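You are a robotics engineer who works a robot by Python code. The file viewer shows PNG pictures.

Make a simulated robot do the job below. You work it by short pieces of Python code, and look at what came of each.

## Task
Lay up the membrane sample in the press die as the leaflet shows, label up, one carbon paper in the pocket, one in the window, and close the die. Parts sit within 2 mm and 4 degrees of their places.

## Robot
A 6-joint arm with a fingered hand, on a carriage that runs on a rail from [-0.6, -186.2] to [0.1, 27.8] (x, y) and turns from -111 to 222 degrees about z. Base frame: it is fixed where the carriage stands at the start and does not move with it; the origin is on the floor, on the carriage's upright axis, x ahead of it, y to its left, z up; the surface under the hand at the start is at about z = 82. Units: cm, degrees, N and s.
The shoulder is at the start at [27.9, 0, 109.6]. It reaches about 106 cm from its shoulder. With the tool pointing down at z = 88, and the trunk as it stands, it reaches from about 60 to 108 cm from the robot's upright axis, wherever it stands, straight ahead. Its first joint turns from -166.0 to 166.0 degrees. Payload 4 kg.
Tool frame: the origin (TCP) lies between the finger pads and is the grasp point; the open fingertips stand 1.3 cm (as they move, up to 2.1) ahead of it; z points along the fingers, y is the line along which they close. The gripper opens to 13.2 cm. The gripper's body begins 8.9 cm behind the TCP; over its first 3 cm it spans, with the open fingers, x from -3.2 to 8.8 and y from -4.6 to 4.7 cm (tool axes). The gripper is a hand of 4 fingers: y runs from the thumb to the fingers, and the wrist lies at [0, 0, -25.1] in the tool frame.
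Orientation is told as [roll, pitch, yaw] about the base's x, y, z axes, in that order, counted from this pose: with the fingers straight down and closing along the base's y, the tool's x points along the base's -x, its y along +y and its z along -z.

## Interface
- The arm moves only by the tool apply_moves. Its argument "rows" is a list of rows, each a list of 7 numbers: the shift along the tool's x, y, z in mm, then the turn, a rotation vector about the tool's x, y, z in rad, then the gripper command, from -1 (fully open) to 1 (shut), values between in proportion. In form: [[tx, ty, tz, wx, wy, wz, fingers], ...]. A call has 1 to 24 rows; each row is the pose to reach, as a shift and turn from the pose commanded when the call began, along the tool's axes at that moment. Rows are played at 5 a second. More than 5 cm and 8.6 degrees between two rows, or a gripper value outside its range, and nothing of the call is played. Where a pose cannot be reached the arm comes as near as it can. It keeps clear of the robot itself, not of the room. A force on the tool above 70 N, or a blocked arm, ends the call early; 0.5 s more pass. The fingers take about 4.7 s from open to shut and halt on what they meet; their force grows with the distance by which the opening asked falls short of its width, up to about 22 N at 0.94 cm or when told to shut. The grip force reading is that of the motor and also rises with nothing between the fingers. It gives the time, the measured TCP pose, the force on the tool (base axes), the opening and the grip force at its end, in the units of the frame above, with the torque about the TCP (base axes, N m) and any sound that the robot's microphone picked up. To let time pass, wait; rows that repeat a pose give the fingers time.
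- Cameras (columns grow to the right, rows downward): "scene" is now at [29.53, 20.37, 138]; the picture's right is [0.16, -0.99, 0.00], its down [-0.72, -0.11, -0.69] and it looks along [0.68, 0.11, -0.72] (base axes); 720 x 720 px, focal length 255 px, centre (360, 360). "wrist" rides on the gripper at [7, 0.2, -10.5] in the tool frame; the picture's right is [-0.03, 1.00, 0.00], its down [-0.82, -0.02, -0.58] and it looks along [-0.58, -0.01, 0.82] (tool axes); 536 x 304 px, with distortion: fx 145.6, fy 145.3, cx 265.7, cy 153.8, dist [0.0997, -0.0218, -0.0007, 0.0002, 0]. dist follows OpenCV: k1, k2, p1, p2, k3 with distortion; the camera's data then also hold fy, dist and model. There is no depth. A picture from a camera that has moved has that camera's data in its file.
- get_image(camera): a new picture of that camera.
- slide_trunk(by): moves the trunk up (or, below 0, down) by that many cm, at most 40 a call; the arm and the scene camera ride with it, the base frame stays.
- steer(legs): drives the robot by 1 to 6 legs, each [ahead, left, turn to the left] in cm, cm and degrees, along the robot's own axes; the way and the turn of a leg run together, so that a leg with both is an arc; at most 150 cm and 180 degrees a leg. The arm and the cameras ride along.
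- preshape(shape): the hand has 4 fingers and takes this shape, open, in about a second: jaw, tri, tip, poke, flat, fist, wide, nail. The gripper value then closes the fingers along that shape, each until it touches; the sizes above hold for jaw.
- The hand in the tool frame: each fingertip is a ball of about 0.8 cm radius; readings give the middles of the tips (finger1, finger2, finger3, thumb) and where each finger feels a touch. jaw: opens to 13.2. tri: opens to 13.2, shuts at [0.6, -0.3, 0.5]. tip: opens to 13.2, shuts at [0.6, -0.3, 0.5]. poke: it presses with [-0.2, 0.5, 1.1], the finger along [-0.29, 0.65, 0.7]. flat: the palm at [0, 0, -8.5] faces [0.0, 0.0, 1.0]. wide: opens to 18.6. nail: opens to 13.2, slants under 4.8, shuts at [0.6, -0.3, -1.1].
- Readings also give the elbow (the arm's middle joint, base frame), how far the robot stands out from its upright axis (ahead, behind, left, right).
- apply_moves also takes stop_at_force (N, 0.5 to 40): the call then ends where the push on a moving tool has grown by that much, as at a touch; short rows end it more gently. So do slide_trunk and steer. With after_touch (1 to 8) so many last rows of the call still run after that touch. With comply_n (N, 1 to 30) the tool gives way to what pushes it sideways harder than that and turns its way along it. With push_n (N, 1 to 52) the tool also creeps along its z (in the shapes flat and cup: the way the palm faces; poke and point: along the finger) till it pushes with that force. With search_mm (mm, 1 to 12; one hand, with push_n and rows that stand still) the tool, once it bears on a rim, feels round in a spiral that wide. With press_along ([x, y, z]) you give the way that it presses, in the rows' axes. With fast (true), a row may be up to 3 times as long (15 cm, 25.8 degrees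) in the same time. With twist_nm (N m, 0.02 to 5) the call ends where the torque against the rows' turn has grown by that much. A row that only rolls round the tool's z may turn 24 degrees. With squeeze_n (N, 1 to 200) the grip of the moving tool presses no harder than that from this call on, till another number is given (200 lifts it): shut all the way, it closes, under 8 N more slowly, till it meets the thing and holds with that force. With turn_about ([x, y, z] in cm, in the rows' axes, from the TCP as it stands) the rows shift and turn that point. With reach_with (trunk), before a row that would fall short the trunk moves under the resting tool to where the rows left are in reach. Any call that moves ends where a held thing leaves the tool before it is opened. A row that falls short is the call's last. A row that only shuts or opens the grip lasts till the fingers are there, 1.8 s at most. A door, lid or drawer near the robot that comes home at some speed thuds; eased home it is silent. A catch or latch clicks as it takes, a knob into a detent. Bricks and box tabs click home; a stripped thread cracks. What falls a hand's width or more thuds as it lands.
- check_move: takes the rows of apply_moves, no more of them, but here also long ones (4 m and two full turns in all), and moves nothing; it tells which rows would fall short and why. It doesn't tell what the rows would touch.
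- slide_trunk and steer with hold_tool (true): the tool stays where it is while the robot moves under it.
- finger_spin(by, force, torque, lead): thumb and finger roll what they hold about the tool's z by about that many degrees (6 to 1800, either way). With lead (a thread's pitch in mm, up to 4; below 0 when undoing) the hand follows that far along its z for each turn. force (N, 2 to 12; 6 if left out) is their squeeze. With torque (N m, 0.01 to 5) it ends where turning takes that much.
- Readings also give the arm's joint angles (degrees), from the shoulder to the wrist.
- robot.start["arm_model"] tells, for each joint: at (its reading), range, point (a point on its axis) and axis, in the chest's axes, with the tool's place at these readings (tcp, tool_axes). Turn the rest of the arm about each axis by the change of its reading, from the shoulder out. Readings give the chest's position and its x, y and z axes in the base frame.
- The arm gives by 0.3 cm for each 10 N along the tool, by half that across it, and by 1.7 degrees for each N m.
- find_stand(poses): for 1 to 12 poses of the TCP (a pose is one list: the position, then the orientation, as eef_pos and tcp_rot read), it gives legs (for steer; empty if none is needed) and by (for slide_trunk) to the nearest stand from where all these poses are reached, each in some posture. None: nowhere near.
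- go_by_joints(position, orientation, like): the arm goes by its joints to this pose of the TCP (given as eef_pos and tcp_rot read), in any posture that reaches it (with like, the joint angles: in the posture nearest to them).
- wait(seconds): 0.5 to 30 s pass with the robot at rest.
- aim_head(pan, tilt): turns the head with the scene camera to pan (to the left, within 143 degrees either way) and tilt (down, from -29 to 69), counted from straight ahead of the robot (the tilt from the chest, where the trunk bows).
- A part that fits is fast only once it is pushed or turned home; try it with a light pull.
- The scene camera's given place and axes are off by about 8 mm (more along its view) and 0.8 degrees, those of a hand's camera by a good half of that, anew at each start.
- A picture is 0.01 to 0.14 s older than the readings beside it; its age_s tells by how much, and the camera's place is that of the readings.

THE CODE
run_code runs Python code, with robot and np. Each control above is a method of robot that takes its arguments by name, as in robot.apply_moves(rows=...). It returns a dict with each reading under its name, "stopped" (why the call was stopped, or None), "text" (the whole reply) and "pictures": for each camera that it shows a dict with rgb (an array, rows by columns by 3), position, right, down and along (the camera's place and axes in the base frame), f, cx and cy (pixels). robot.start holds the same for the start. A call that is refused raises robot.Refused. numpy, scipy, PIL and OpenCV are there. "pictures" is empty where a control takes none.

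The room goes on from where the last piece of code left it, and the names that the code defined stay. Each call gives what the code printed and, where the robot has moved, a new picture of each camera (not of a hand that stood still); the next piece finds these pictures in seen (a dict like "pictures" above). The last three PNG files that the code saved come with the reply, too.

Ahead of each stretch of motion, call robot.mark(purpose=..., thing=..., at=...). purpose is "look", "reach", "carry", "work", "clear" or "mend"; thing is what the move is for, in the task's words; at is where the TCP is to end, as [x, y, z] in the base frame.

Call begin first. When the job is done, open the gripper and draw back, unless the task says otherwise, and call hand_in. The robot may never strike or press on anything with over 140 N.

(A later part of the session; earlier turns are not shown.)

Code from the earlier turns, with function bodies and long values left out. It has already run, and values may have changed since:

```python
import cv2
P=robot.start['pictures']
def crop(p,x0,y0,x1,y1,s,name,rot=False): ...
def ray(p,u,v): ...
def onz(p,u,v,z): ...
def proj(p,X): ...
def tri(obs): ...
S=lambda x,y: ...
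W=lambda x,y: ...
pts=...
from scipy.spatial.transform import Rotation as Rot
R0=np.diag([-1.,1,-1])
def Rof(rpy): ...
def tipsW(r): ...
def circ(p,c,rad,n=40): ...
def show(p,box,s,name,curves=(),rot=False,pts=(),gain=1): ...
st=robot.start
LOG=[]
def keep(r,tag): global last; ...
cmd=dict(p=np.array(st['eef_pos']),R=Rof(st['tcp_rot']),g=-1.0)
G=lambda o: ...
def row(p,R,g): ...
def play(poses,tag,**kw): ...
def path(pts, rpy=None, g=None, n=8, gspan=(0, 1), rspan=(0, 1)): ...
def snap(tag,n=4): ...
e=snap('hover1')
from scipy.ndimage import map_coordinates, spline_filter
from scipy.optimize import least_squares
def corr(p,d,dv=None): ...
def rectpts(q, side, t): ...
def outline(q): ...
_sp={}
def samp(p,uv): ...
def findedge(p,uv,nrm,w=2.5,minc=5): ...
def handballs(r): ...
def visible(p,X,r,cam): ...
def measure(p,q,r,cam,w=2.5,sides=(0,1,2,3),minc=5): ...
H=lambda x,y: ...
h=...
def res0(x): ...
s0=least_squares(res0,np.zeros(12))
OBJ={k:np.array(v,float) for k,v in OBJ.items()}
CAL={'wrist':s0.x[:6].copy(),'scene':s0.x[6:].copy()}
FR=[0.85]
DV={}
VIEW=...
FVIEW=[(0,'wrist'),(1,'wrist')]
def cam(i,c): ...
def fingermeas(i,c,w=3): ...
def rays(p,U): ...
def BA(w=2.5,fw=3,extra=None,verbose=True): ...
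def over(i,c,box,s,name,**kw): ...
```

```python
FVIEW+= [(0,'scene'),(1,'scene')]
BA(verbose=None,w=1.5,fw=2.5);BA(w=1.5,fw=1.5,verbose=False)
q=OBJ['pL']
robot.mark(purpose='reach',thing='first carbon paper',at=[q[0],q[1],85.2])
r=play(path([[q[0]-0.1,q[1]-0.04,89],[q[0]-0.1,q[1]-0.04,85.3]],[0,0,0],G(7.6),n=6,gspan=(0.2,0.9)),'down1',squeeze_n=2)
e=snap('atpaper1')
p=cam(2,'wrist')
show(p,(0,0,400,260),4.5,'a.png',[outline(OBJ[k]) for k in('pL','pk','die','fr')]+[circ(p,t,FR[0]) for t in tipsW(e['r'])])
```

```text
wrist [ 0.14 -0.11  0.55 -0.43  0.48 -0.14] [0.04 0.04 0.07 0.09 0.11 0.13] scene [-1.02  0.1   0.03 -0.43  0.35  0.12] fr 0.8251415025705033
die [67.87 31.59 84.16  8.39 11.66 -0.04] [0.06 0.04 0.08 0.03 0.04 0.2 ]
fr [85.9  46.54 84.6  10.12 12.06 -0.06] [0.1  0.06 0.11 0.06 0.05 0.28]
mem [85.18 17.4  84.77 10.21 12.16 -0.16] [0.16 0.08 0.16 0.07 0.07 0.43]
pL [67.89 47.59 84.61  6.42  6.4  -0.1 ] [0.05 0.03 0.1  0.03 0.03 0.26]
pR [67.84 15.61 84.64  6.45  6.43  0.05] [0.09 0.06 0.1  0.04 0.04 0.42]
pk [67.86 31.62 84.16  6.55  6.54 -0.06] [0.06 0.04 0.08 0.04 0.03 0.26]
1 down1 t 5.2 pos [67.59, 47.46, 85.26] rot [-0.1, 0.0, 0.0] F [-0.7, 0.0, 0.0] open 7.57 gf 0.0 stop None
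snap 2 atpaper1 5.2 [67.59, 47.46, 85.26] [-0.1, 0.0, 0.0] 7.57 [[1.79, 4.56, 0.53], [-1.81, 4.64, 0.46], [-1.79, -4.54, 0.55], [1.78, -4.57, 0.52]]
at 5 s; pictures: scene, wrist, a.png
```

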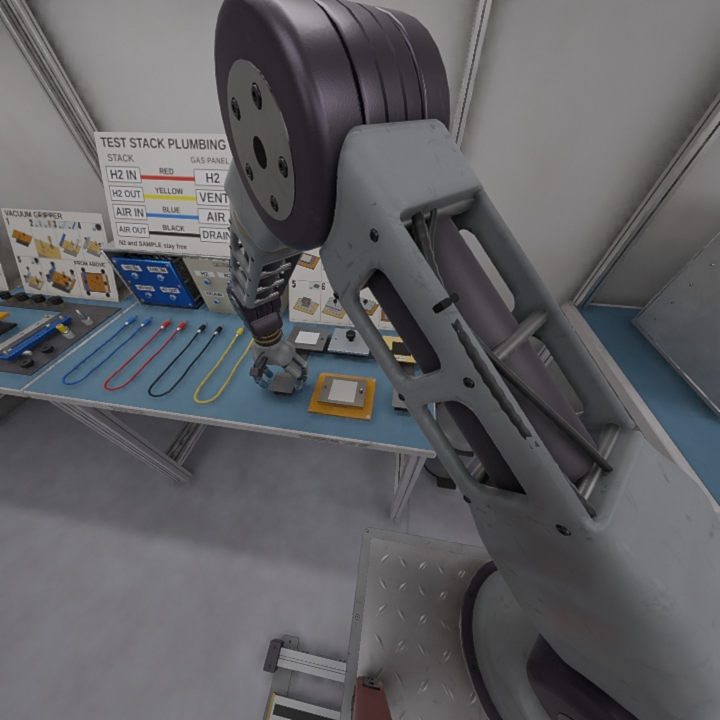

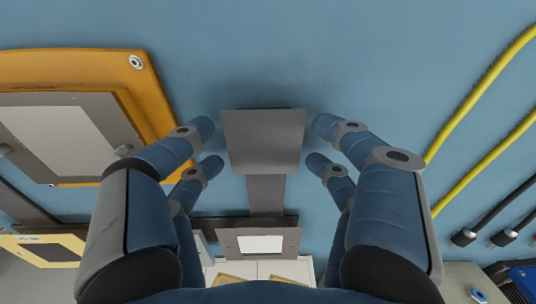

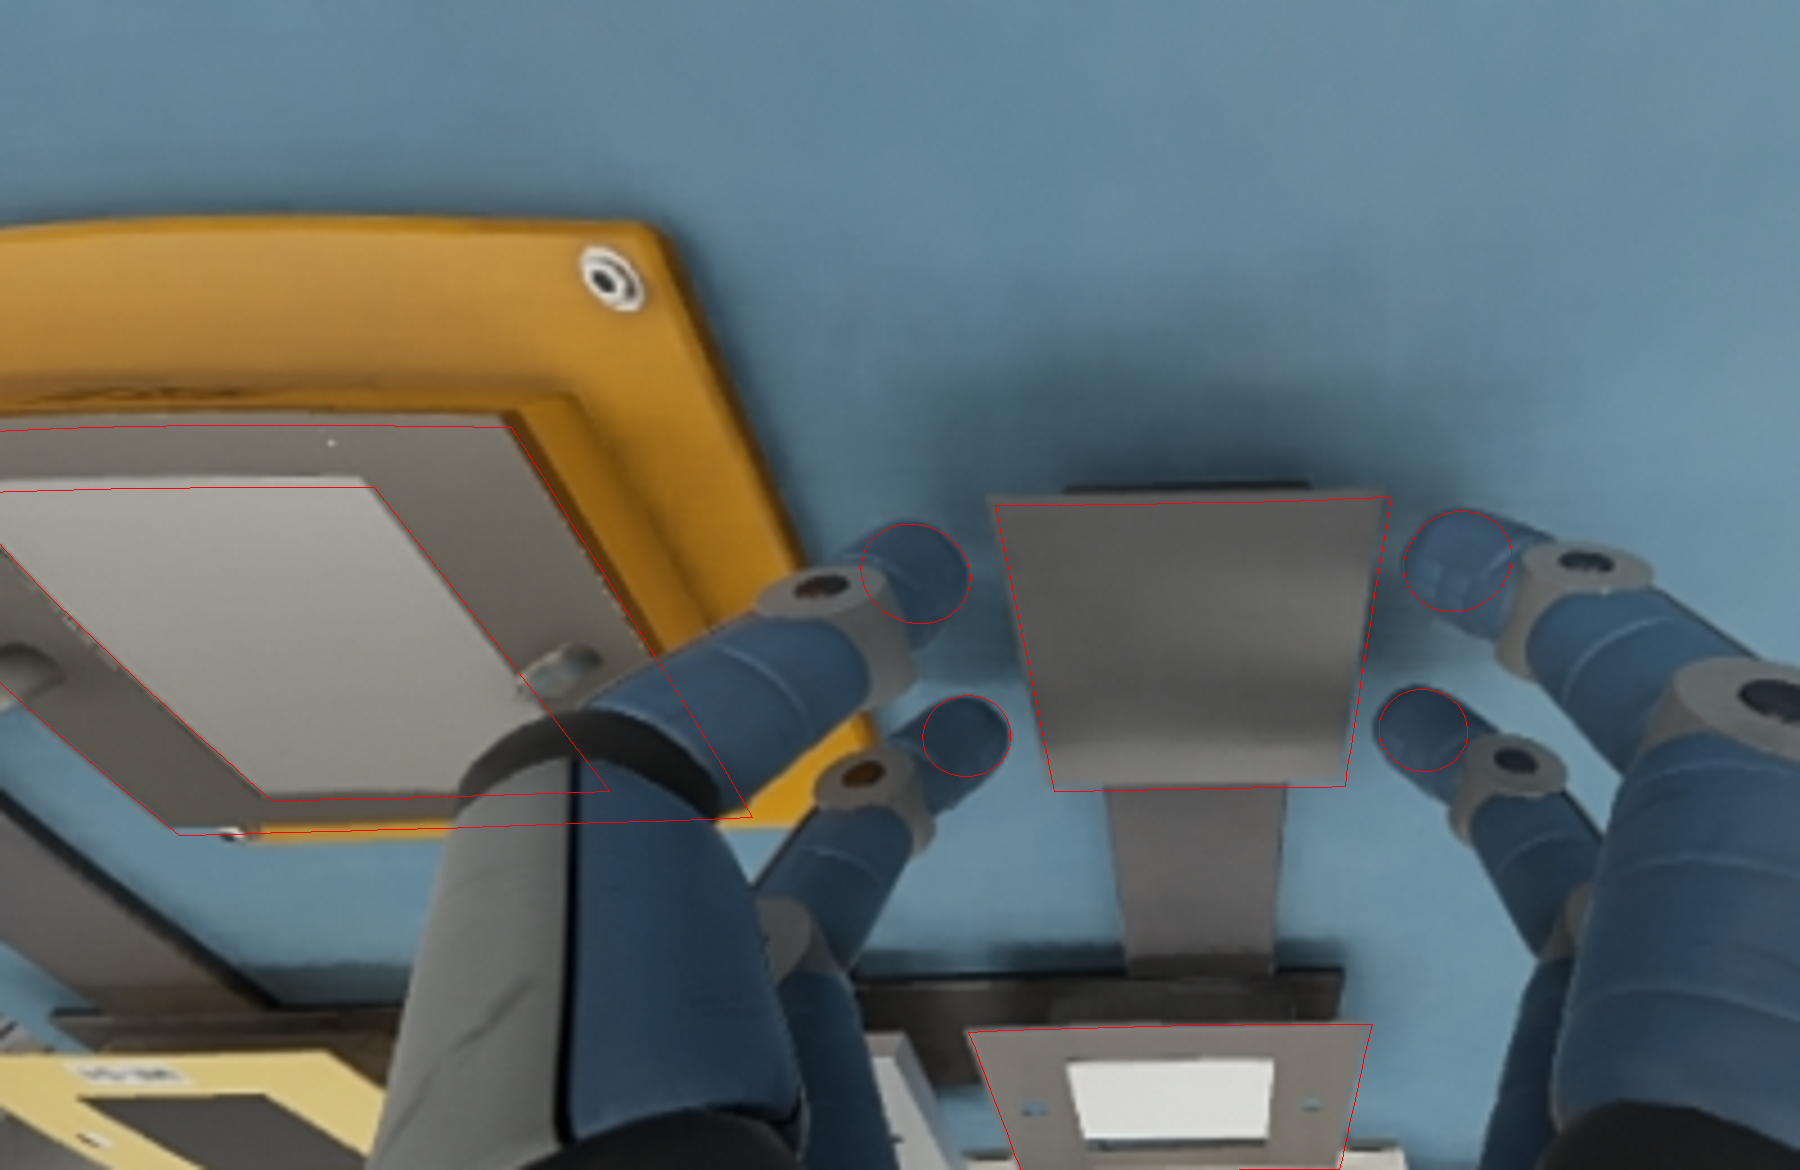

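```python
for e in LOG:
    p=e['wrist'];r=e['r'];Rt=Rof(r['tcp_rot'])
    print(Rt.T@(p['position']-r['eef_pos']),np.round(np.array([p['right'],p['down'],p['along']]).ravel()*1000,1))
LOG[0]['cmd']=np.array(st['eef_pos']);LOG[1]['cmd']=np.array([67.5,46.9,92.5]);LOG[2]['cmd']=cmd['p'].copy()
def Amat(p):
    U,_,Vt=np.linalg.svd(np.array([p['right'],p['down'],p['along']],float).T);return U@Vt
CT=np.mean([Rof(e['r']['tcp_rot']).T@(e['wrist']['position']-e['r']['eef_pos']) for e in LOG],axis=0)
CR=Rot.from_matrix([Rof(e['r']['tcp_rot']).T@Amat(e['wrist']) for e in LOG]).mean().as_matrix()
def tool(i,dv=None):
    p=LOG[i]['wrist'];R=Amat(p)@CR.T;t=p['position']-R@CT
    if dv is None: dv=DV.get(i,np.zeros(6))
    return t+dv[:3],Rot.from_rotvec(np.radians(dv[3:])).as_matrix()@R
def cam(i,c,C=None,dv=None):
    C=C or CAL
    if c=='scene': return corr(LOG[i][c],C[c])
    t,R=tool(i,dv);q=dict(LOG[i][c]);q['position']=t+R@CT;q['right'],q['down'],q['along']=(R@CR).T
    return corr(q,C[c])
def tips(i,dv=None):
    t,R=tool(i,dv);return t+np.array(LOG[i]['r']['fingertips'])@R.T
def fingermeas(i,c,w=3):
    p=cam(i,c);r=LOG[i]['r'];out=[];Rt=tool(i)[1]
    for k,(t,tl) in enumerate(zip(tips(i),r['fingertips'])):
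        X=circ(p,t,FR[0],48)[:-1];kk=np.clip((7.4-abs(tl[1]))/6.6,0,1)
        a=np.radians(5+50*kk**.7);ax=Rt@np.array([0,-np.sign(tl[1])*np.sin(a),np.cos(a)])
        m=((X-t)@ax>0.12)
        uv=proj(p,X[m]);nr=uv-proj(p,t);nr/=np.linalg.norm(nr,axis=1)[:,None]
        u,ok,_,_=findedge(p,uv,nr,w)
        out.append((k,u[ok]))
    return out
DV={}
def BA(w=2.5,fw=2,extra=None,verbose=True):
    M=[]
    for (i,c),names in VIEW.items():
        for nm in names:
            sides=(0,1,2,3)
            if isinstance(nm,tuple): nm,sides=nm
            m=measure(cam(i,c),OBJ[nm],LOG[i]['r'],c,w,sides)
            if len(m[0]): M.append((i,c,nm,m))
    FM=[(i,c,fingermeas(i,c,fw)) for i,c in FVIEW]
    names=sorted({m[2] for m in M});views=sorted({k[0] for k in VIEW if k[1]=='wrist'})
    x0=np.r_[CAL['wrist'],CAL['scene'],FR[0],np.concatenate([OBJ[n][:6] for n in names]),np.concatenate([DV.get(k,np.zeros(6)) for k in views])]
    def unp(x):
        o={n:x[13+6*j:19+6*j] for j,n in enumerate(names)};b=13+6*len(names)
        return {'wrist':x[:6],'scene':x[6:12]},x[12],o,{k:x[b+6*j:b+6*j+6] for j,k in enumerate(views)}
    def f(x,det=False):
        C,fr,o,dv=unp(x);out=[x[:3]/0.5,x[3:6]/0.5,x[6:9]/0.8,x[9:12]/0.8,[(fr-0.85)/0.1]]
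        for k in views: out.append(dv[k]/np.array([.1]*3+[.1]*3))
        for n in names: out.append((o[n]-OBJ[n][:6])/2)
        if 'pk' in o: out.append([(o['pk'][2]-o['die'][2])/0.02])
        if extra: out.append(extra(o))
        PP={k:cam(k[0],k[1],C,dv.get(k[0])) for k in set(VIEW)|set(FVIEW)}
        for i,c,nm,(S_,T_,U_,N_) in M:
            e=((proj(PP[i,c],rectpts(o[nm],S_,T_))-U_)*N_).sum(1)
            if det: print(i,c,nm,[(int(s),int((S_==s).sum()),round(float(np.median(e[S_==s])),2)) for s in np.unique(S_)],round(float(np.median(abs(e))),2))
            out.append(np.sign(e)*np.sqrt(np.log1p((e/0.35)**2))*0.35/0.6)
        for i,c,fm in FM:
            p=PP[i,c];TT=tips(i,dv.get(i))
            for k,U in fm:
                if len(U)==0: continue
                e=np.linalg.norm(np.cross(rays(p,U),TT[k]-p['position']),axis=1)-fr
                if det: print('  finger',i,c,len(e),round(float(e.mean()),3),round(float(e.std()),3))
                out.append(np.sign(e)*np.sqrt(np.log1p((e/0.08)**2))*0.08/0.15)
        return np.concatenate(out)
    s=least_squares(f,x0,max_nfev=30)
    if verbose: f(s.x,True)
    C,fr,o,dv=unp(s.x);CAL.update(C);FR[0]=fr;OBJ.update(o);DV.update(dv)
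    sd=np.sqrt(np.diag(np.linalg.inv(s.jac.T@s.jac)));BA.M=M;BA.FM=FM
    if verbose is not None:
        print('wrist',C['wrist'],sd[:6],'scene',C['scene'],'fr',fr)
        for j,n in enumerate(names): print(n,o[n],sd[13+6*j:19+6*j])
        for k in views: print(k,'dv',dv[k],'tool',tool(k)[0],'minus cmd',tool(k)[0]-LOG[k]['cmd'])
def over(i,c,box,s,name,**kw):
    p=cam(i,c);ms=[m for m in BA.M if m[0]==i and m[1]==c]
    pp=[u for m in ms for u in m[3][2]]+[u for f in BA.FM if f[0]==i and f[1]==c for t,U in f[2] for u in U]
    show(p,box,s,name,[outline(OBJ[m[2]]) for m in ms]+[circ(p,t,FR[0]) for t in tips(i)],pts=pp,**kw)
VIEW[(2,'wrist')]=['die','pk','pL','fr'];FVIEW+=[(2,'wrist')]
DV[2]=np.array([.17,.07,0,0,0,0])
BA(verbose=None);BA(w=1.5,verbose=None);BA(w=1.5)
t,R=tool(2);print('paper in tool',R.T@(OBJ['pL'][:3]-t))
over(2,'wrist',(0,0,400,260),4.5,'a.png')
```

```text
[  6.88   0.14 -10.47] [  26.3  999.7    0.2  816.7  -21.6  576.7  576.5  -15.  -816.9]
[  6.9    0.11 -10.45] [  25.7  999.7    0.8  816.2  -21.5  577.3  577.2  -14.3 -816.5]
[  6.87   0.07 -10.44] [  26.4  999.7    1.   817.   -22.1  576.2  576.   -14.4 -817.3]
0 wrist die [(0, 32, 0.07), (1, 27, -0.01), (2, 22, -0.02), (3, 21, 0.07)] 0.12
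0 wrist pk [(0, 17, 0.01), (1, 15, -0.05), (2, 17, -0.06), (3, 17, -0.08)] 0.12
0 wrist pL [(0, 17, -0.22), (1, 15, -0.05), (2, 16, 0.17), (3, 17, 0.09)] 0.15
0 wrist pR [(0, 18, 0.04), (1, 5, -0.01), (2, 17, 0.03), (3, 18, -0.04)] 0.08
0 wrist fr [(0, 25, 0.02), (1, 22, -0.02), (2, 15, -0.04), (3, 16, 0.05)] 0.13
0 wrist mem [(0, 24, 0.0), (1, 15, 0.08), (3, 17, -0.01)] 0.1
0 scene die [(0, 30, 0.07), (1, 28, 0.08), (2, 17, 0.13), (3, 17, -0.07)] 0.15
0 scene pk [(0, 17, -0.03), (1, 16, -0.08), (2, 13, -0.1), (3, 13, -0.11)] 0.11
0 scene pL [(0, 16, -0.12), (1, 15, -0.07), (2, 13, -0.06), (3, 13, -0.2)] 0.15
0 scene pR [(0, 17, -0.03), (1, 16, -0.17), (2, 14, 0.0), (3, 13, -0.0)] 0.11
0 scene fr [(0, 26, -0.07), (1, 24, 0.07), (2, 15, -0.07), (3, 15, 0.1)] 0.1
0 scene mem [(0, 28, 0.01), (1, 26, 0.0), (2, 16, 0.03), (3, 15, 0.0)] 0.08
1 wrist die [(0, 40, 0.03), (1, 4, -0.08), (2, 36, 0.12), (3, 19, 0.02)] 0.12
1 wrist pk [(0, 40, -0.06), (2, 40, -0.08), (3, 22, -0.07)] 0.08
1 wrist pL [(0, 38, 0.07), (1, 30, 0.06), (2, 33, 0.07), (3, 34, 0.04)] 0.11
1 wrist pR [(1, 25, 0.09), (3, 33, -0.02)] 0.1
1 wrist fr [(0, 40, 0.03), (1, 27, -0.14), (2, 22, 0.08), (3, 21, -0.07)] 0.12
2 wrist die [(0, 24, -0.06), (1, 12, -0.1), (2, 16, -0.1), (3, 15, -0.02)] 0.1
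2 wrist pk [(0, 32, 0.03), (1, 14, 0.03), (2, 32, 0.11), (3, 21, 0.08)] 0.07
2 wrist pL [(0, 40, -0.03), (1, 40, -0.0), (2, 40, -0.02), (3, 40, -0.02)] 0.12
2 wrist fr [(0, 40, 0.01), (1, 40, -0.0), (2, 21, -0.05), (3, 22, 0.05)] 0.13
  finger 0 wrist 19 0.033 0.015
  finger 0 wrist 20 0.004 0.017
  finger 0 wrist 16 0.062 0.09
  finger 0 wrist 18 0.044 0.035
  finger 1 wrist 20 -0.035 0.032
  finger 1 wrist 21 -0.018 0.035
  finger 1 wrist 20 -0.018 0.027
  finger 1 wrist 20 0.013 0.026
  finger 0 scene 21 0.028 0.019
  finger 0 scene 21 0.013 0.033
  finger 0 scene 21 -0.04 0.041
  finger 0 scene 21 0.033 0.029
  finger 1 scene 21 -0.061 0.04
  finger 1 scene 21 -0.058 0.057
  finger 1 scene 17 0.025 0.201
  finger 1 scene 18 0.018 0.108
  finger 2 wrist 19 -0.018 0.05
  finger 2 wrist 21 0.06 0.018
  finger 2 wrist 21 -0.018 0.034
  finger 2 wrist 21 0.009 0.025
wrist [ 0.2  -0.09  0.56 -0.26  0.28 -0.11] [0.04 0.04 0.06 0.13 0.14 0.11] scene [-1.17  0.05  0.25 -0.55  0.42  0.15] fr 0.8378798586629781
die [67.69 31.62 84.33  8.34 11.6  -0.19] [0.09 0.08 0.11 0.04 0.05 0.19]
fr [85.62 46.43 84.7  10.   11.97 -0.12] [0.14 0.09 0.12 0.06 0.06 0.23]
mem [84.86 17.5  84.91 10.13 12.07 -0.19] [0.19 0.15 0.18 0.08 0.08 0.43]
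pL [67.76 47.52 84.74  6.38  6.37 -0.17] [0.08 0.07 0.11 0.03 0.03 0.19]
pR [67.63 15.75 84.82  6.4   6.39  0.06] [0.11 0.13 0.12 0.05 0.05 0.42]
pk [67.68 31.64 84.31  6.48  6.48 -0.14] [0.09 0.08 0.11 0.03 0.03 0.22]
0 dv [ 0.01  0.02 -0.11  0.06 -0.1  -0.  ] tool [ 62.45  41.47 113.44] minus cmd [ 0.02  0.05 -0.09]
1 dv [-0.08 -0.08  0.03  0.02  0.06  0.01] tool [67.53 46.88 92.46] minus cmd [ 0.03 -0.02 -0.04]
2 dv [ 0.07  0.03  0.08 -0.07  0.02  0.01] tool [67.66 47.46 85.32] minus cmd [-0.13 -0.09  0.02]
paper in tool [-0.09  0.07  0.59]
at 5 s; pictures: a.png
```

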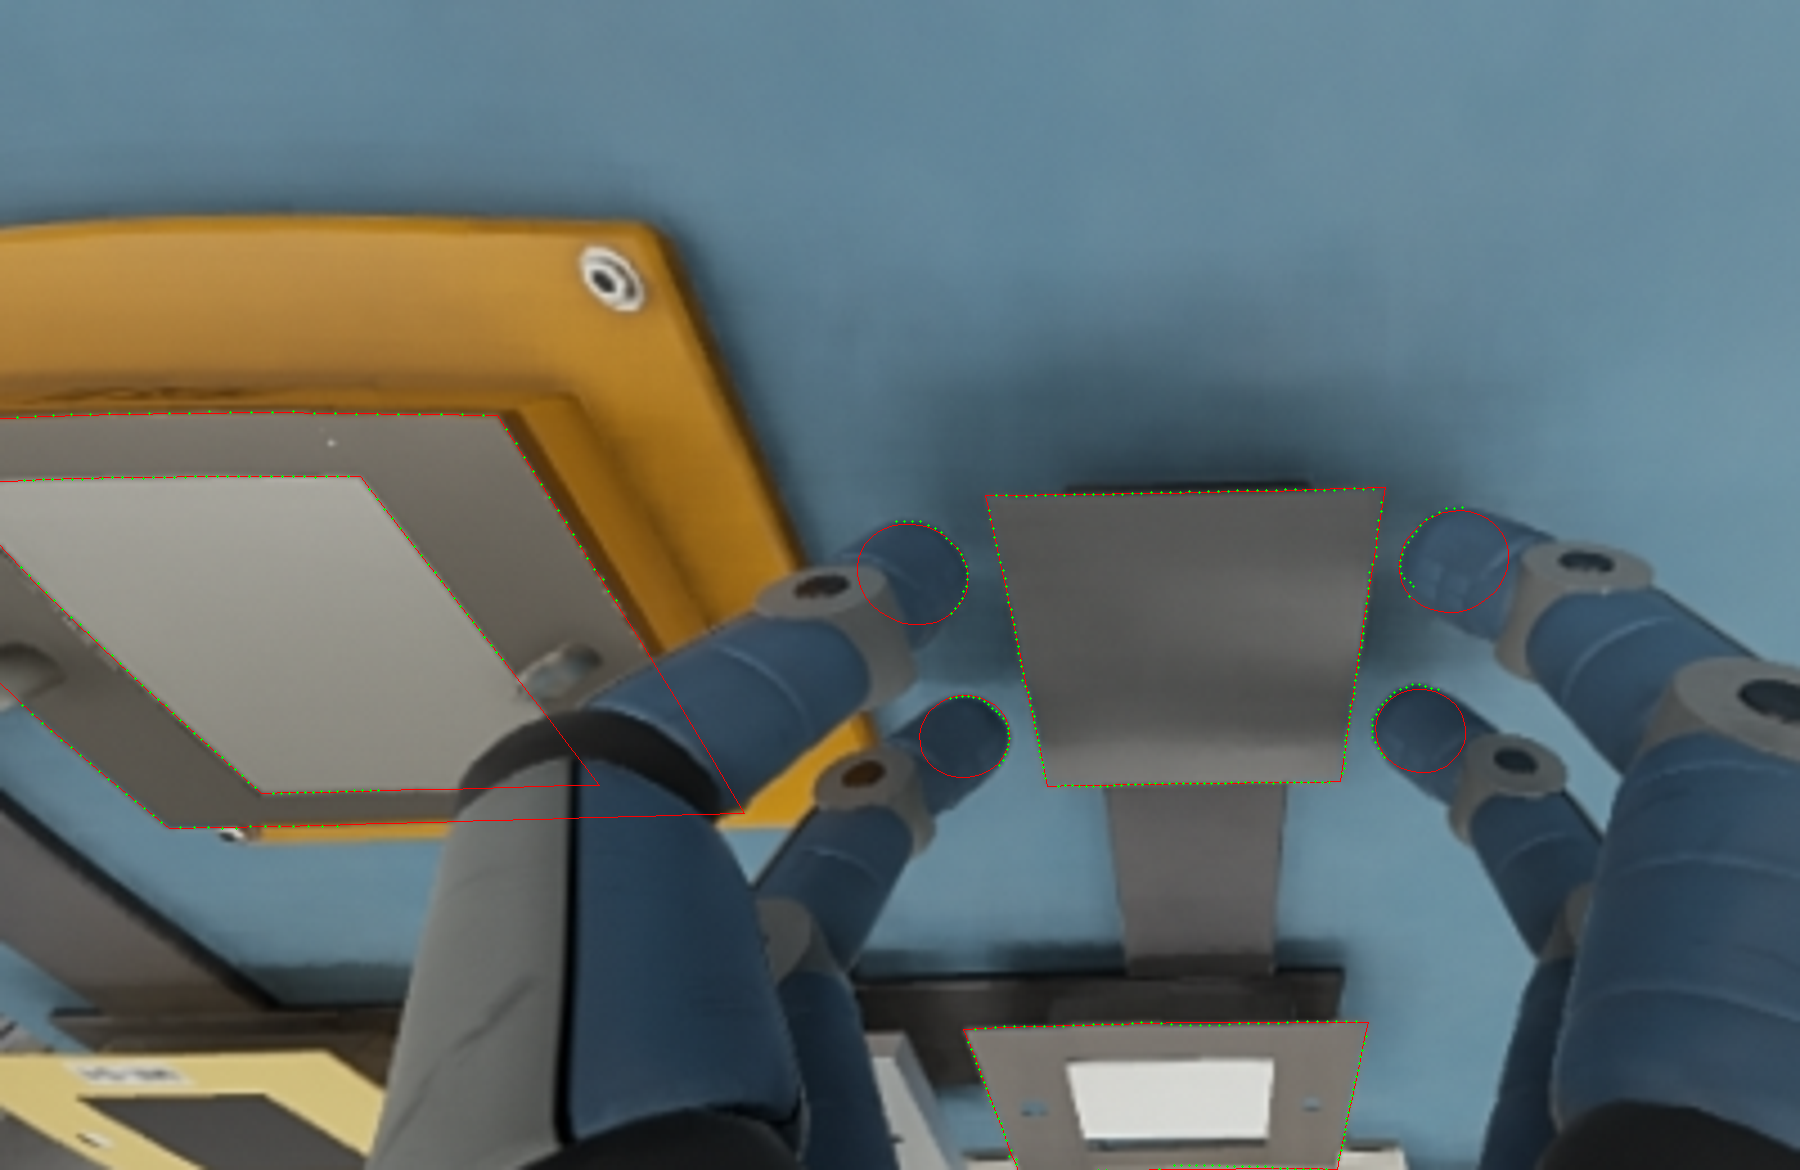

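```python
_snap=snap
def snap(tag,n=4):
    e=_snap(tag,n);e['cmd']=cmd['p'].copy();e['cmdR']=cmd['R'].copy();return e
def hold(g,n): return [(cmd['p'].copy(),cmd['R'],g)]*n
r=play(hold(G(5.7),3),'grip1',squeeze_n=2)
print(r['text'])
e=snap('grip1');i=len(LOG)-1;DV[i]=DV[2].copy()
p=cam(i,'wrist')
show(p,(160,80,370,200),8,'a.png',[outline(OBJ[k]) for k in('pL','pk','die','fr')]+[circ(p,t,FR[0]) for t in tips(i)])
```

```text
2 grip1 t 6.5 pos [67.6, 47.46, 85.29] rot [-0.1, 0.0, 0.0] F [-0.3, -0.1, 0.4] open 6.19 gf 1.6 stop None
t: 6.5
eef_pos: [67.6, 47.46, 85.29]
tcp_rot: [-0.1, 0.0, 0.0]
contact_force: [-0.3, -0.1, 0.4]
mean force: [0.12, -0.1, -0.2]
torque: [0.0, 0.0, 0.02]
opening: 6.19
gripper_force: 1.6
shape: jaw
fingertips: [[1.75, 3.91, 0.49], [-1.78, 3.91, 0.49], [-1.78, -3.89, 0.54], [1.82, -3.95, 0.59]]
touch: [[1.81, 3.17, 0.58], [-1.78, 3.13, 0.52], [-1.76, -3.17, 0.46], [1.73, -3.26, 0.53]]
joint angles: [-50.1, 46.9, 0.0, 90.8, 0.0, 42.3, -39.9]
elbow: [49.66, 25.49, 135.68]
joints allow a turn about the tool's z of: [210.0, -130.0]
trunk travel left (down, up): [-41.1, 21.7]
robot x, y, heading: [-0.23, 0.16, -0.1]
stands out: [73.9, 30.0, 54.4, 209.3]
chest position: [27.88, 0.03, 109.51]
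chest axes: [[1.0, 0.0, 0.0], [0.0, 1.0, 0.0], [0.0, 0.0, 1.0]]
head pan, tilt: [9.0, 46.4]
snap 3 grip1 6.5 [67.6, 47.46, 85.29] [-0.1, 0.0, 0.0] 6.19 [[1.75, 3.91, 0.49], [-1.78, 3.91, 0.49], [-1.78, -3.89, 0.54], [1.82, -3.95, 0.59]]
at 7 s; pictures: scene, wrist, a.png
```

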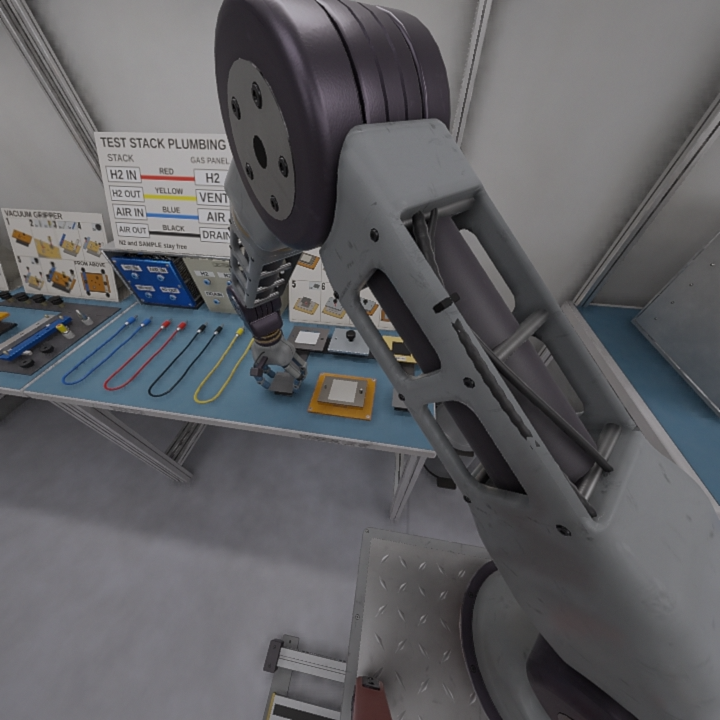

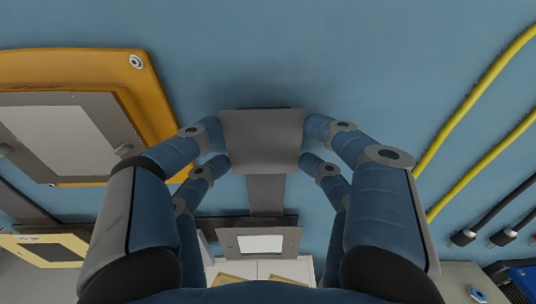

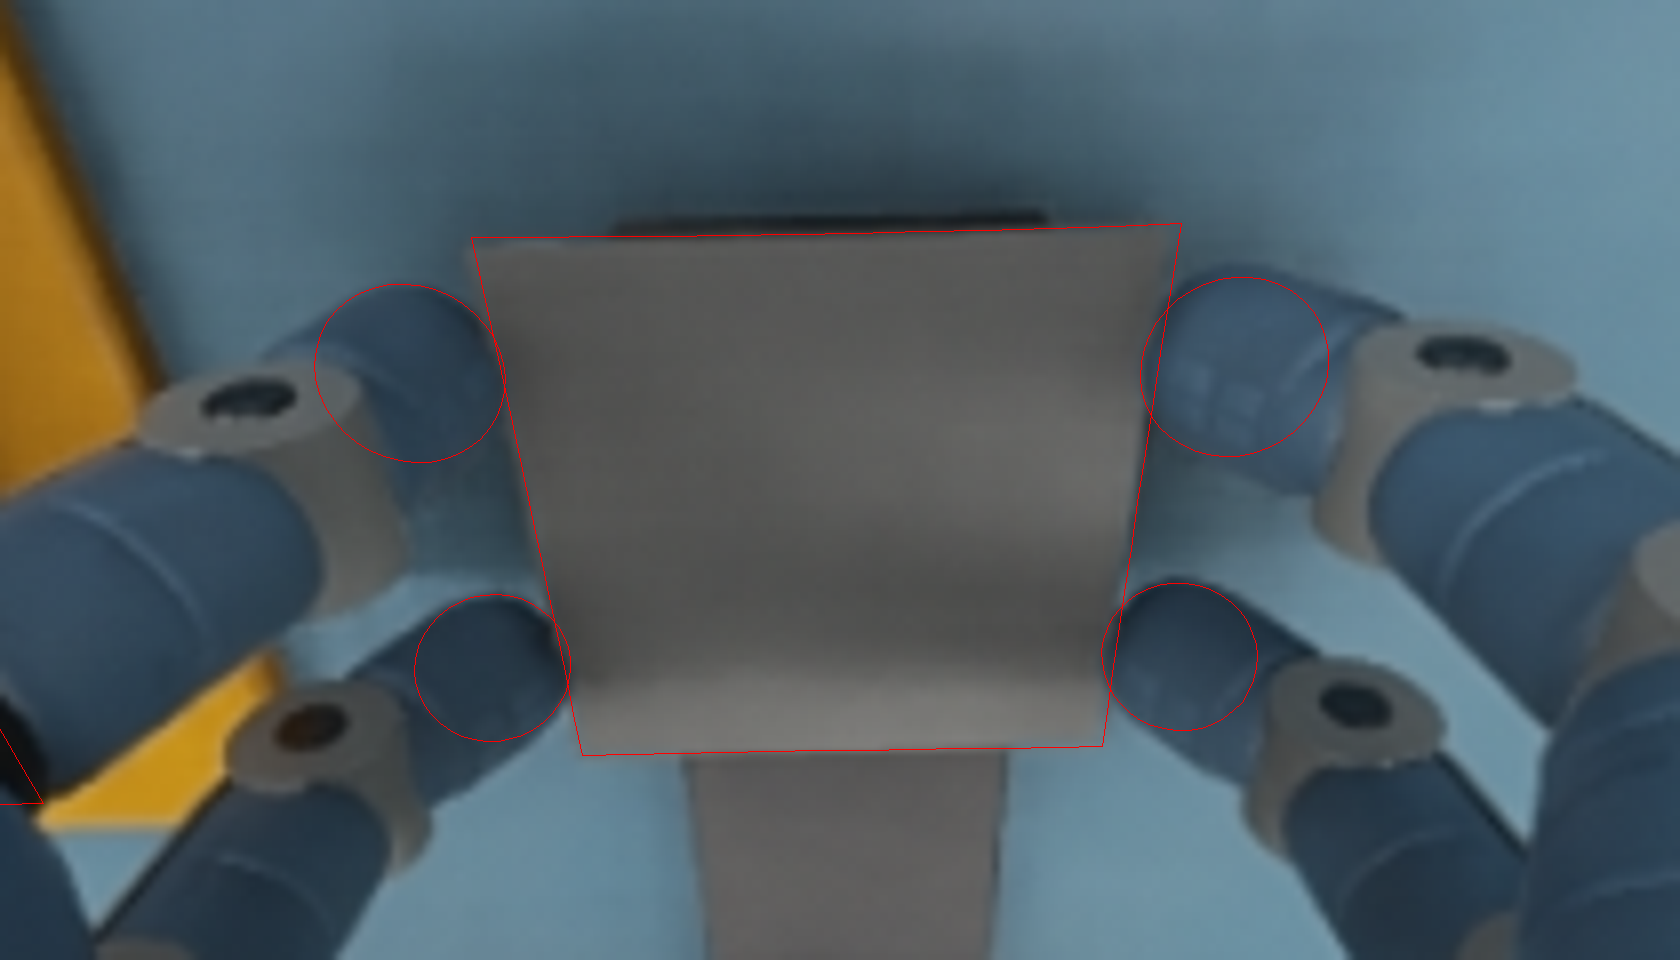

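```python
robot.mark(purpose='carry',thing='first carbon paper',at=[67.6,31.62,85.7])
c=cmd['p'].copy();tg=np.array([c[0]+OBJ['pk'][0]-OBJ['pL'][0],c[1]+OBJ['pk'][1]-OBJ['pL'][1]+0.03,87.6])
r=play(path([c+[0,0,6.5],tg+[0,0,4],tg],n=12),'carry1')
print(r.get('touch'))
e=snap('above1');i=len(LOG)-1
p=cam(i,'wrist')
show(p,(130,30,400,220),6.5,'a.png',[outline(OBJ[k]) for k in('pk','die')])
show(e['scene'],(250,300,430,430),7,'b.png',gain=1.4)
```

```text
3 carry1 t 9.4 pos [67.55, 31.72, 87.54] rot [-0.1, 0.0, 0.0] F [0.2, 0.0, 0.0] open 6.19 gf 2.1 stop None
[[1.83, 3.24, 0.54], [-1.79, 3.28, 0.51], [-1.81, -3.29, 0.54], [1.79, -3.18, 0.65]]
snap 4 above1 9.4 [67.55, 31.72, 87.54] [-0.1, 0.0, 0.0] 6.19 [[1.79, 3.81, 0.53], [-1.78, 3.91, 0.49], [-1.78, -3.89, 0.54], [1.82, -3.95, 0.59]]
at 9 s; pictures: scene, wrist, a.png, b.png
```

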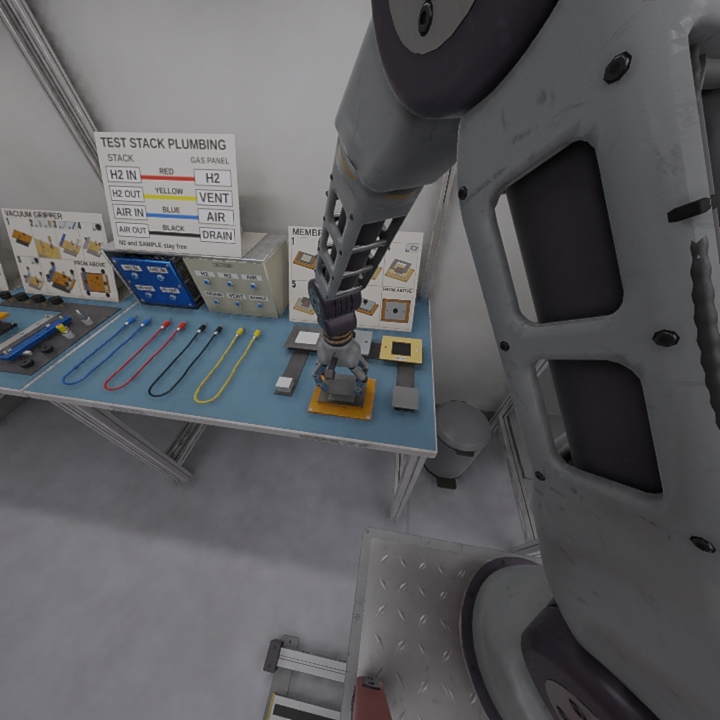

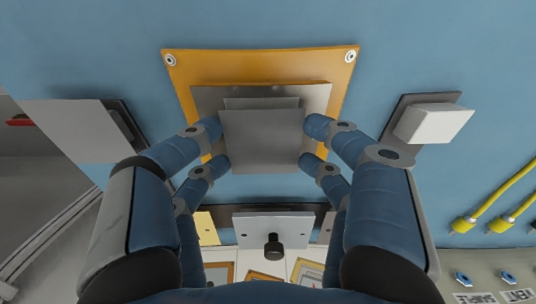

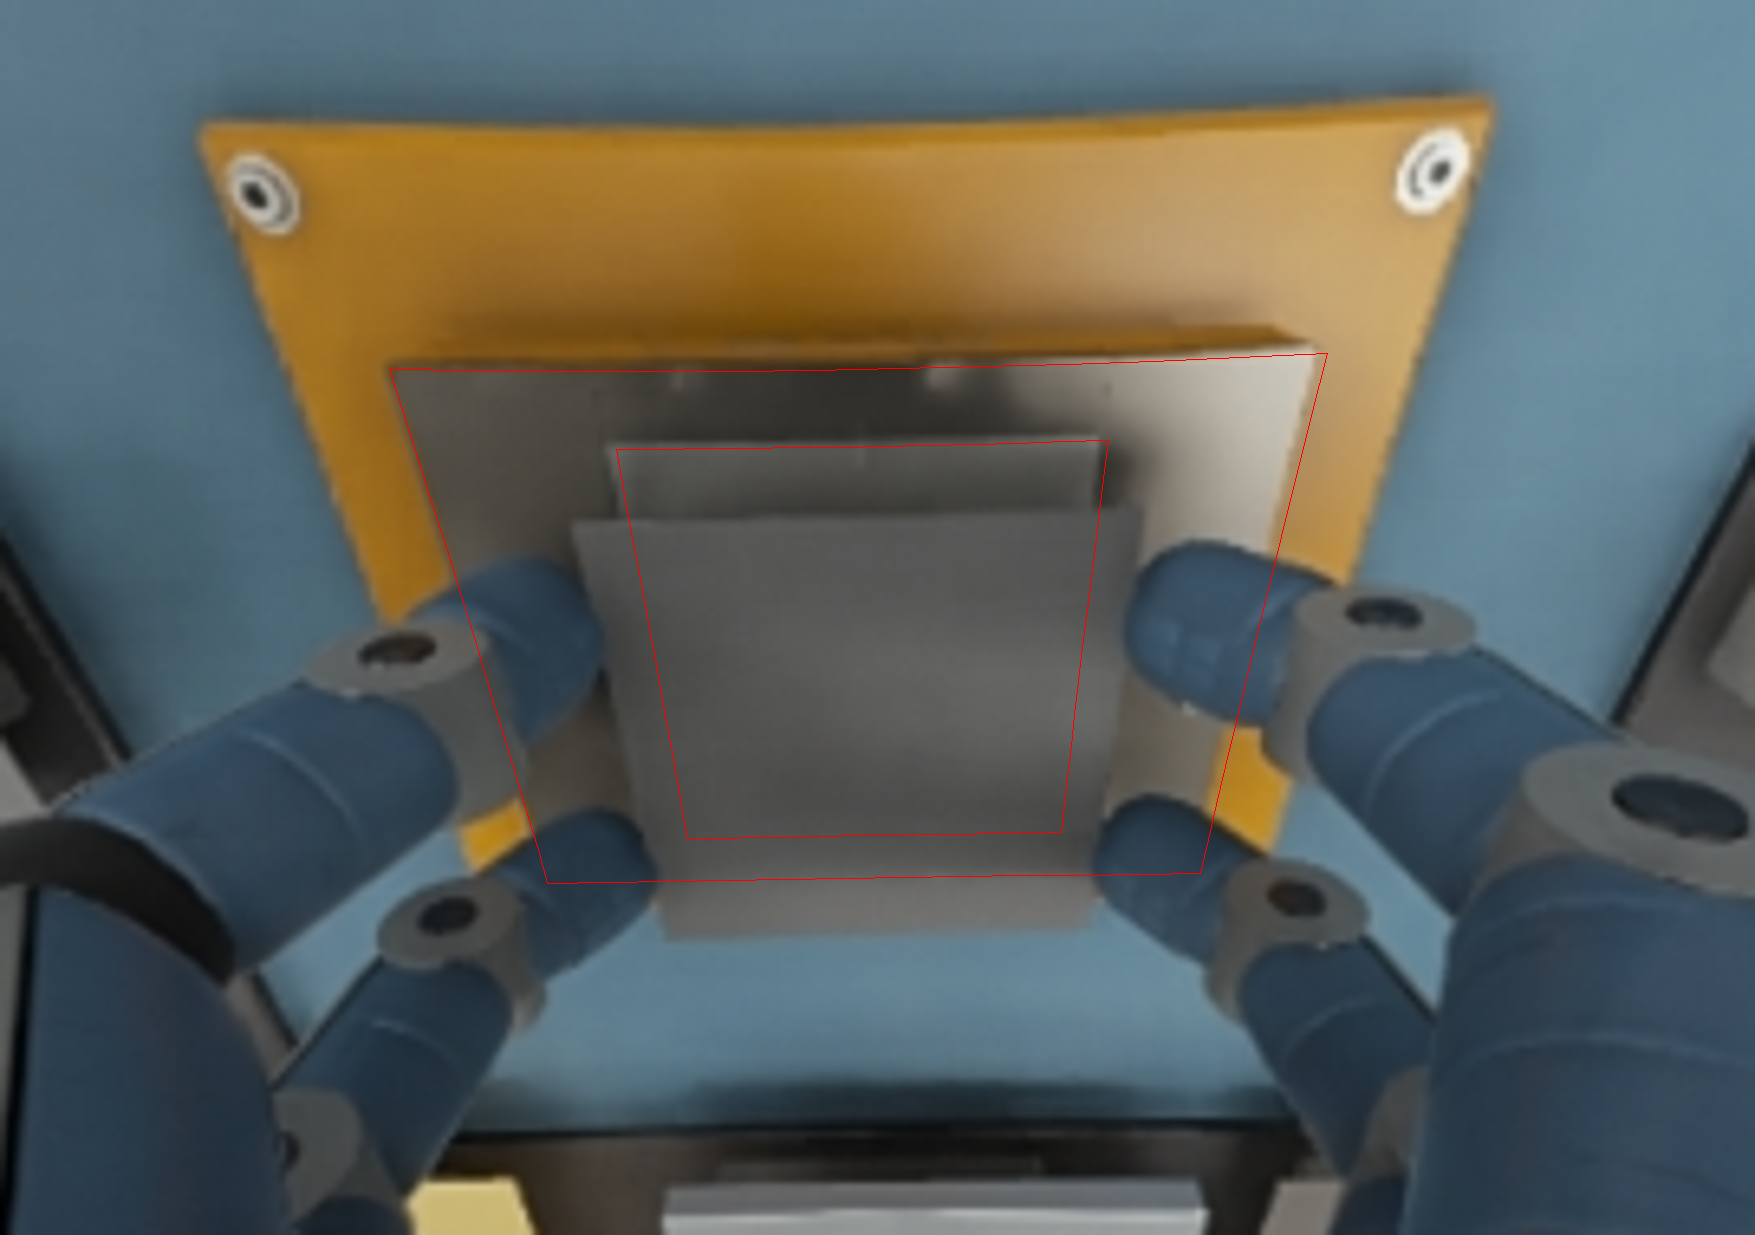

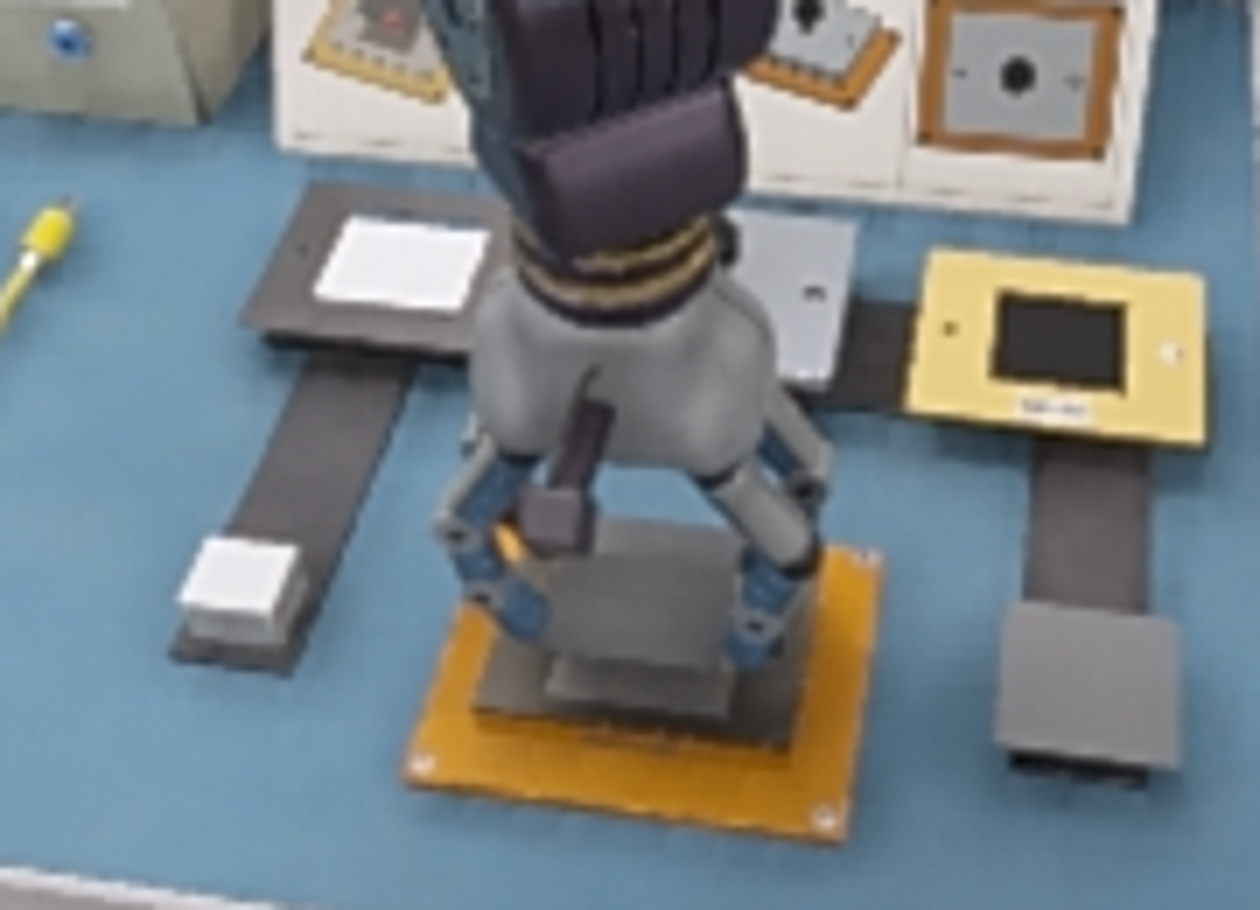

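```python
def rectpts(q,side,t):
    side=np.asarray(side);t=np.asarray(t,float)
    a=np.where(side==0,-1,np.where(side==1,1,t))*q[3]/2
    b=np.where(side==2,-1,np.where(side==3,1,t))*q[4]/2
    a=np.where(side==4,np.cos(np.pi*t)*q[3]/2,a);b=np.where(side==4,np.sin(np.pi*t)*q[3]/2,b)
    Rm=Rot.from_euler('xyz',[q[6],q[7],q[5]] if len(q)>6 else [0,0,q[5]*(side.max()<4)],degrees=True).as_matrix()
    return np.c_[a,b,0*a]@Rm.T+np.array(q[:3])
_measure=measure;_outline=outline
def outline(q): return rectpts(q,[4]*30,np.linspace(-1,1,30)) if abs(q[4])<1e-3 else _outline(q)
def measure(p,q,r,cam,w=2.5,sides=(0,1,2,3),minc=4):
    if abs(q[4])>1e-3: return _measure(p,q,r,cam,w,sides,minc)
    n=int(np.clip(np.linalg.norm(np.diff(proj(p,outline(q)),axis=0),axis=1).sum()/1.2,8,36))
    t=np.linspace(-1,1,n+1)[:-1];X=rectpts(q,[4]*n,t);uv=proj(p,X);c=proj(p,q[:3])[0]
    d=proj(p,rectpts(q,[4]*n,t+0.01))-uv;nr=np.c_[d[:,1],-d[:,0]];nr/=np.linalg.norm(nr,axis=1)[:,None];nr*=np.sign(((uv-c)*nr).sum(1))[:,None]
    if 'chroma' not in LOGC.setdefault(id(p['rgb']),{}):
        a=np.asarray(p['rgb'],float);LOGC[id(p['rgb'])]['chroma']=np.repeat((a[...,0]-a[...,2])[...,None],3,2)
    pp=dict(p)
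    if q[2]<84: pp['rgb']=LOGC[id(p['rgb'])]['chroma']
    u,ok,_,_=findedge(pp,uv,nr,w,minc)
    if r is not None: ok&=visible(p,X,r,cam)
    return np.array([4]*ok.sum()),t[ok],u[ok],nr[ok]
LOGC={}
def px(box,s,x,y): return (box[0]+x/s-0.5,box[1]+y/s-0.5)
DV[4]=np.array([.1,.1,0,0,0,0])
a,ea=tri([(cam(4,'wrist'),*px((130,30),6.5,263,194)),(cam(1,'wrist'),*px((0,20),4.5,198,163)),(cam(0,'scene'),*px((260,315),7,756,712))])
b,eb=tri([(cam(4,'wrist'),*px((130,30),6.5,1433,171)),(cam(1,'wrist'),*px((0,20),4.5,850,174)),(cam(2,'wrist'),*px((0,0),4.5,612,279))])
print(a,ea,b,eb)
OBJ['sR']=np.r_[a,0.95,0,0];OBJ['sL']=np.r_[b,0.95,0,0]
VIEW[(4,'wrist')]=[('die',(0,2,3)),('pk',(0,)),'sR','sL','pR']
VIEW[(1,'wrist')]+=['sR','sL'];VIEW[(2,'wrist')]+=['sL'];VIEW[(0,'wrist')]+=['sR','sL']
def ex(o): return np.r_[(o['pk'][:2]-o['die'][:2])/0.02,(o['pL'][2]-o['pR'][2])/0.02,(o['sL'][2]-o['sR'][2])/0.02,(o['pk'][5]-o['die'][5])/0.02,(o['pL'][3:5]-o['pR'][3:5])/0.02]
BA(verbose=None,extra=ex);BA(w=1.5,verbose=None,extra=ex);BA(w=1.5,extra=ex,verbose=False)
def fitheld(i,q0,size=None,sides=(0,1,2,3),zs=0.1,ts=0.5,mask=False,ws=(2.5,1.5,1.2),minc=3):
    p=cam(i,'wrist');q=np.r_[q0[:6],0,0] if len(q0)==6 else np.array(q0,float);q00=q.copy()
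    for w in ws:
        S_,T_,U_,N_=measure(p,q,LOG[i]['r'] if mask else None,'wrist',w,sides,minc)
        def f(x):
            qq=np.r_[x[:3],q[3:5],x[3:6]]
            e=((proj(p,rectpts(qq,S_,T_))-U_)*N_).sum(1);f.e=e
            return np.r_[np.sign(e)*np.sqrt(np.log1p((e/0.3)**2))*0.3/0.5,(x[2]-q00[2])/zs,(x[4:6]-q00[6:8])/ts]
        s=least_squares(f,np.r_[q[:3],q[5:8]]);q=np.r_[s.x[:3],q[3:5],s.x[3:6]]
    f(s.x);print('fit',q,[(int(k),int((S_==k).sum()),round(float(np.median(f.e[S_==k])),2)) for k in np.unique(S_)]);fitheld.U=U_
    return q
t,R=tool(4);q0=OBJ['pL'].copy();q0[:3]=t+R@[-0.09,0.03,0.57]
qh=fitheld(4,q0);print('in tool',R.T@(qh[:3]-t),'pocket-paper',OBJ['pk']-qh[:6],'tool rpy',Rot.from_matrix(R@R0).as_euler('xyz',degrees=True))
over(4,'wrist',(0,30,400,220),4.5,'a.png')
show(cam(4,'wrist'),(190,70,340,190),10,'b.png',[outline(qh)],pts=fitheld.U,gain=1.5)
```

```text
[61.91 24.41 82.88] [0.04, 0.03, 0.02] [61.96 38.87 82.81] [0.03, 0.01, 0.02]
wrist [ 0.17 -0.08  0.57 -0.24  0.39 -0.04] [0.03 0.04 0.06 0.12 0.1  0.11] scene [-1.06  0.07  0.22 -0.56  0.35  0.17] fr 0.83915945840342
die [67.69 31.6  84.26  8.36 11.58 -0.29] [0.07 0.06 0.1  0.03 0.04 0.16]
fr [85.62 46.44 84.67 10.   11.98 -0.2 ] [0.12 0.07 0.11 0.06 0.05 0.23]
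mem [84.89 17.47 84.82 10.14 12.09 -0.21] [0.17 0.12 0.17 0.08 0.08 0.43]
pL [67.74 47.52 84.72  6.38  6.37 -0.2 ] [0.07 0.06 0.1  0.03 0.02 0.19]
pR [67.66 15.7  84.72  6.37  6.38  0.08] [0.09 0.1  0.1  0.03 0.03 0.23]
pk [67.68 31.62 84.24  6.5   6.47 -0.28] [0.07 0.06 0.1  0.03 0.03 0.16]
sL [61.94 38.88 82.74  0.82 -0.   -0.  ] [0.06 0.06 0.1  0.01 2.   2.  ]
sR [61.82 24.28 82.74  1.02 -0.    0.  ] [0.08 0.08 0.1  0.03 2.   2.  ]
0 dv [ 0.   -0.03 -0.1   0.02 -0.1   0.02] tool [ 62.43  41.42 113.44] minus cmd [ 0.   -0.   -0.09]
1 dv [-0.1  -0.09  0.02  0.    0.05  0.01] tool [67.51 46.87 92.46] minus cmd [ 0.01 -0.03 -0.04]
2 dv [ 0.05  0.04  0.07 -0.1  -0.   -0.01] tool [67.65 47.46 85.31] minus cmd [-0.15 -0.08  0.01]
4 dv [ 0.05  0.07  0.01  0.11  0.02 -0.03] tool [67.64 31.75 87.51] minus cmd [-0.08  0.05 -0.09]
fit [67.74 31.74 86.88  6.38  6.37  0.19 -0.15  0.07] [(0, 40, 0.04), (1, 40, 0.0), (2, 39, 0.05), (3, 39, 0.01)]
in tool [-0.1  -0.    0.64] pocket-paper [-0.06 -0.13 -2.63  0.12  0.1  -0.47] tool rpy [-0.07  0.01  0.06]
at 9 s; pictures: a.png, b.png
```

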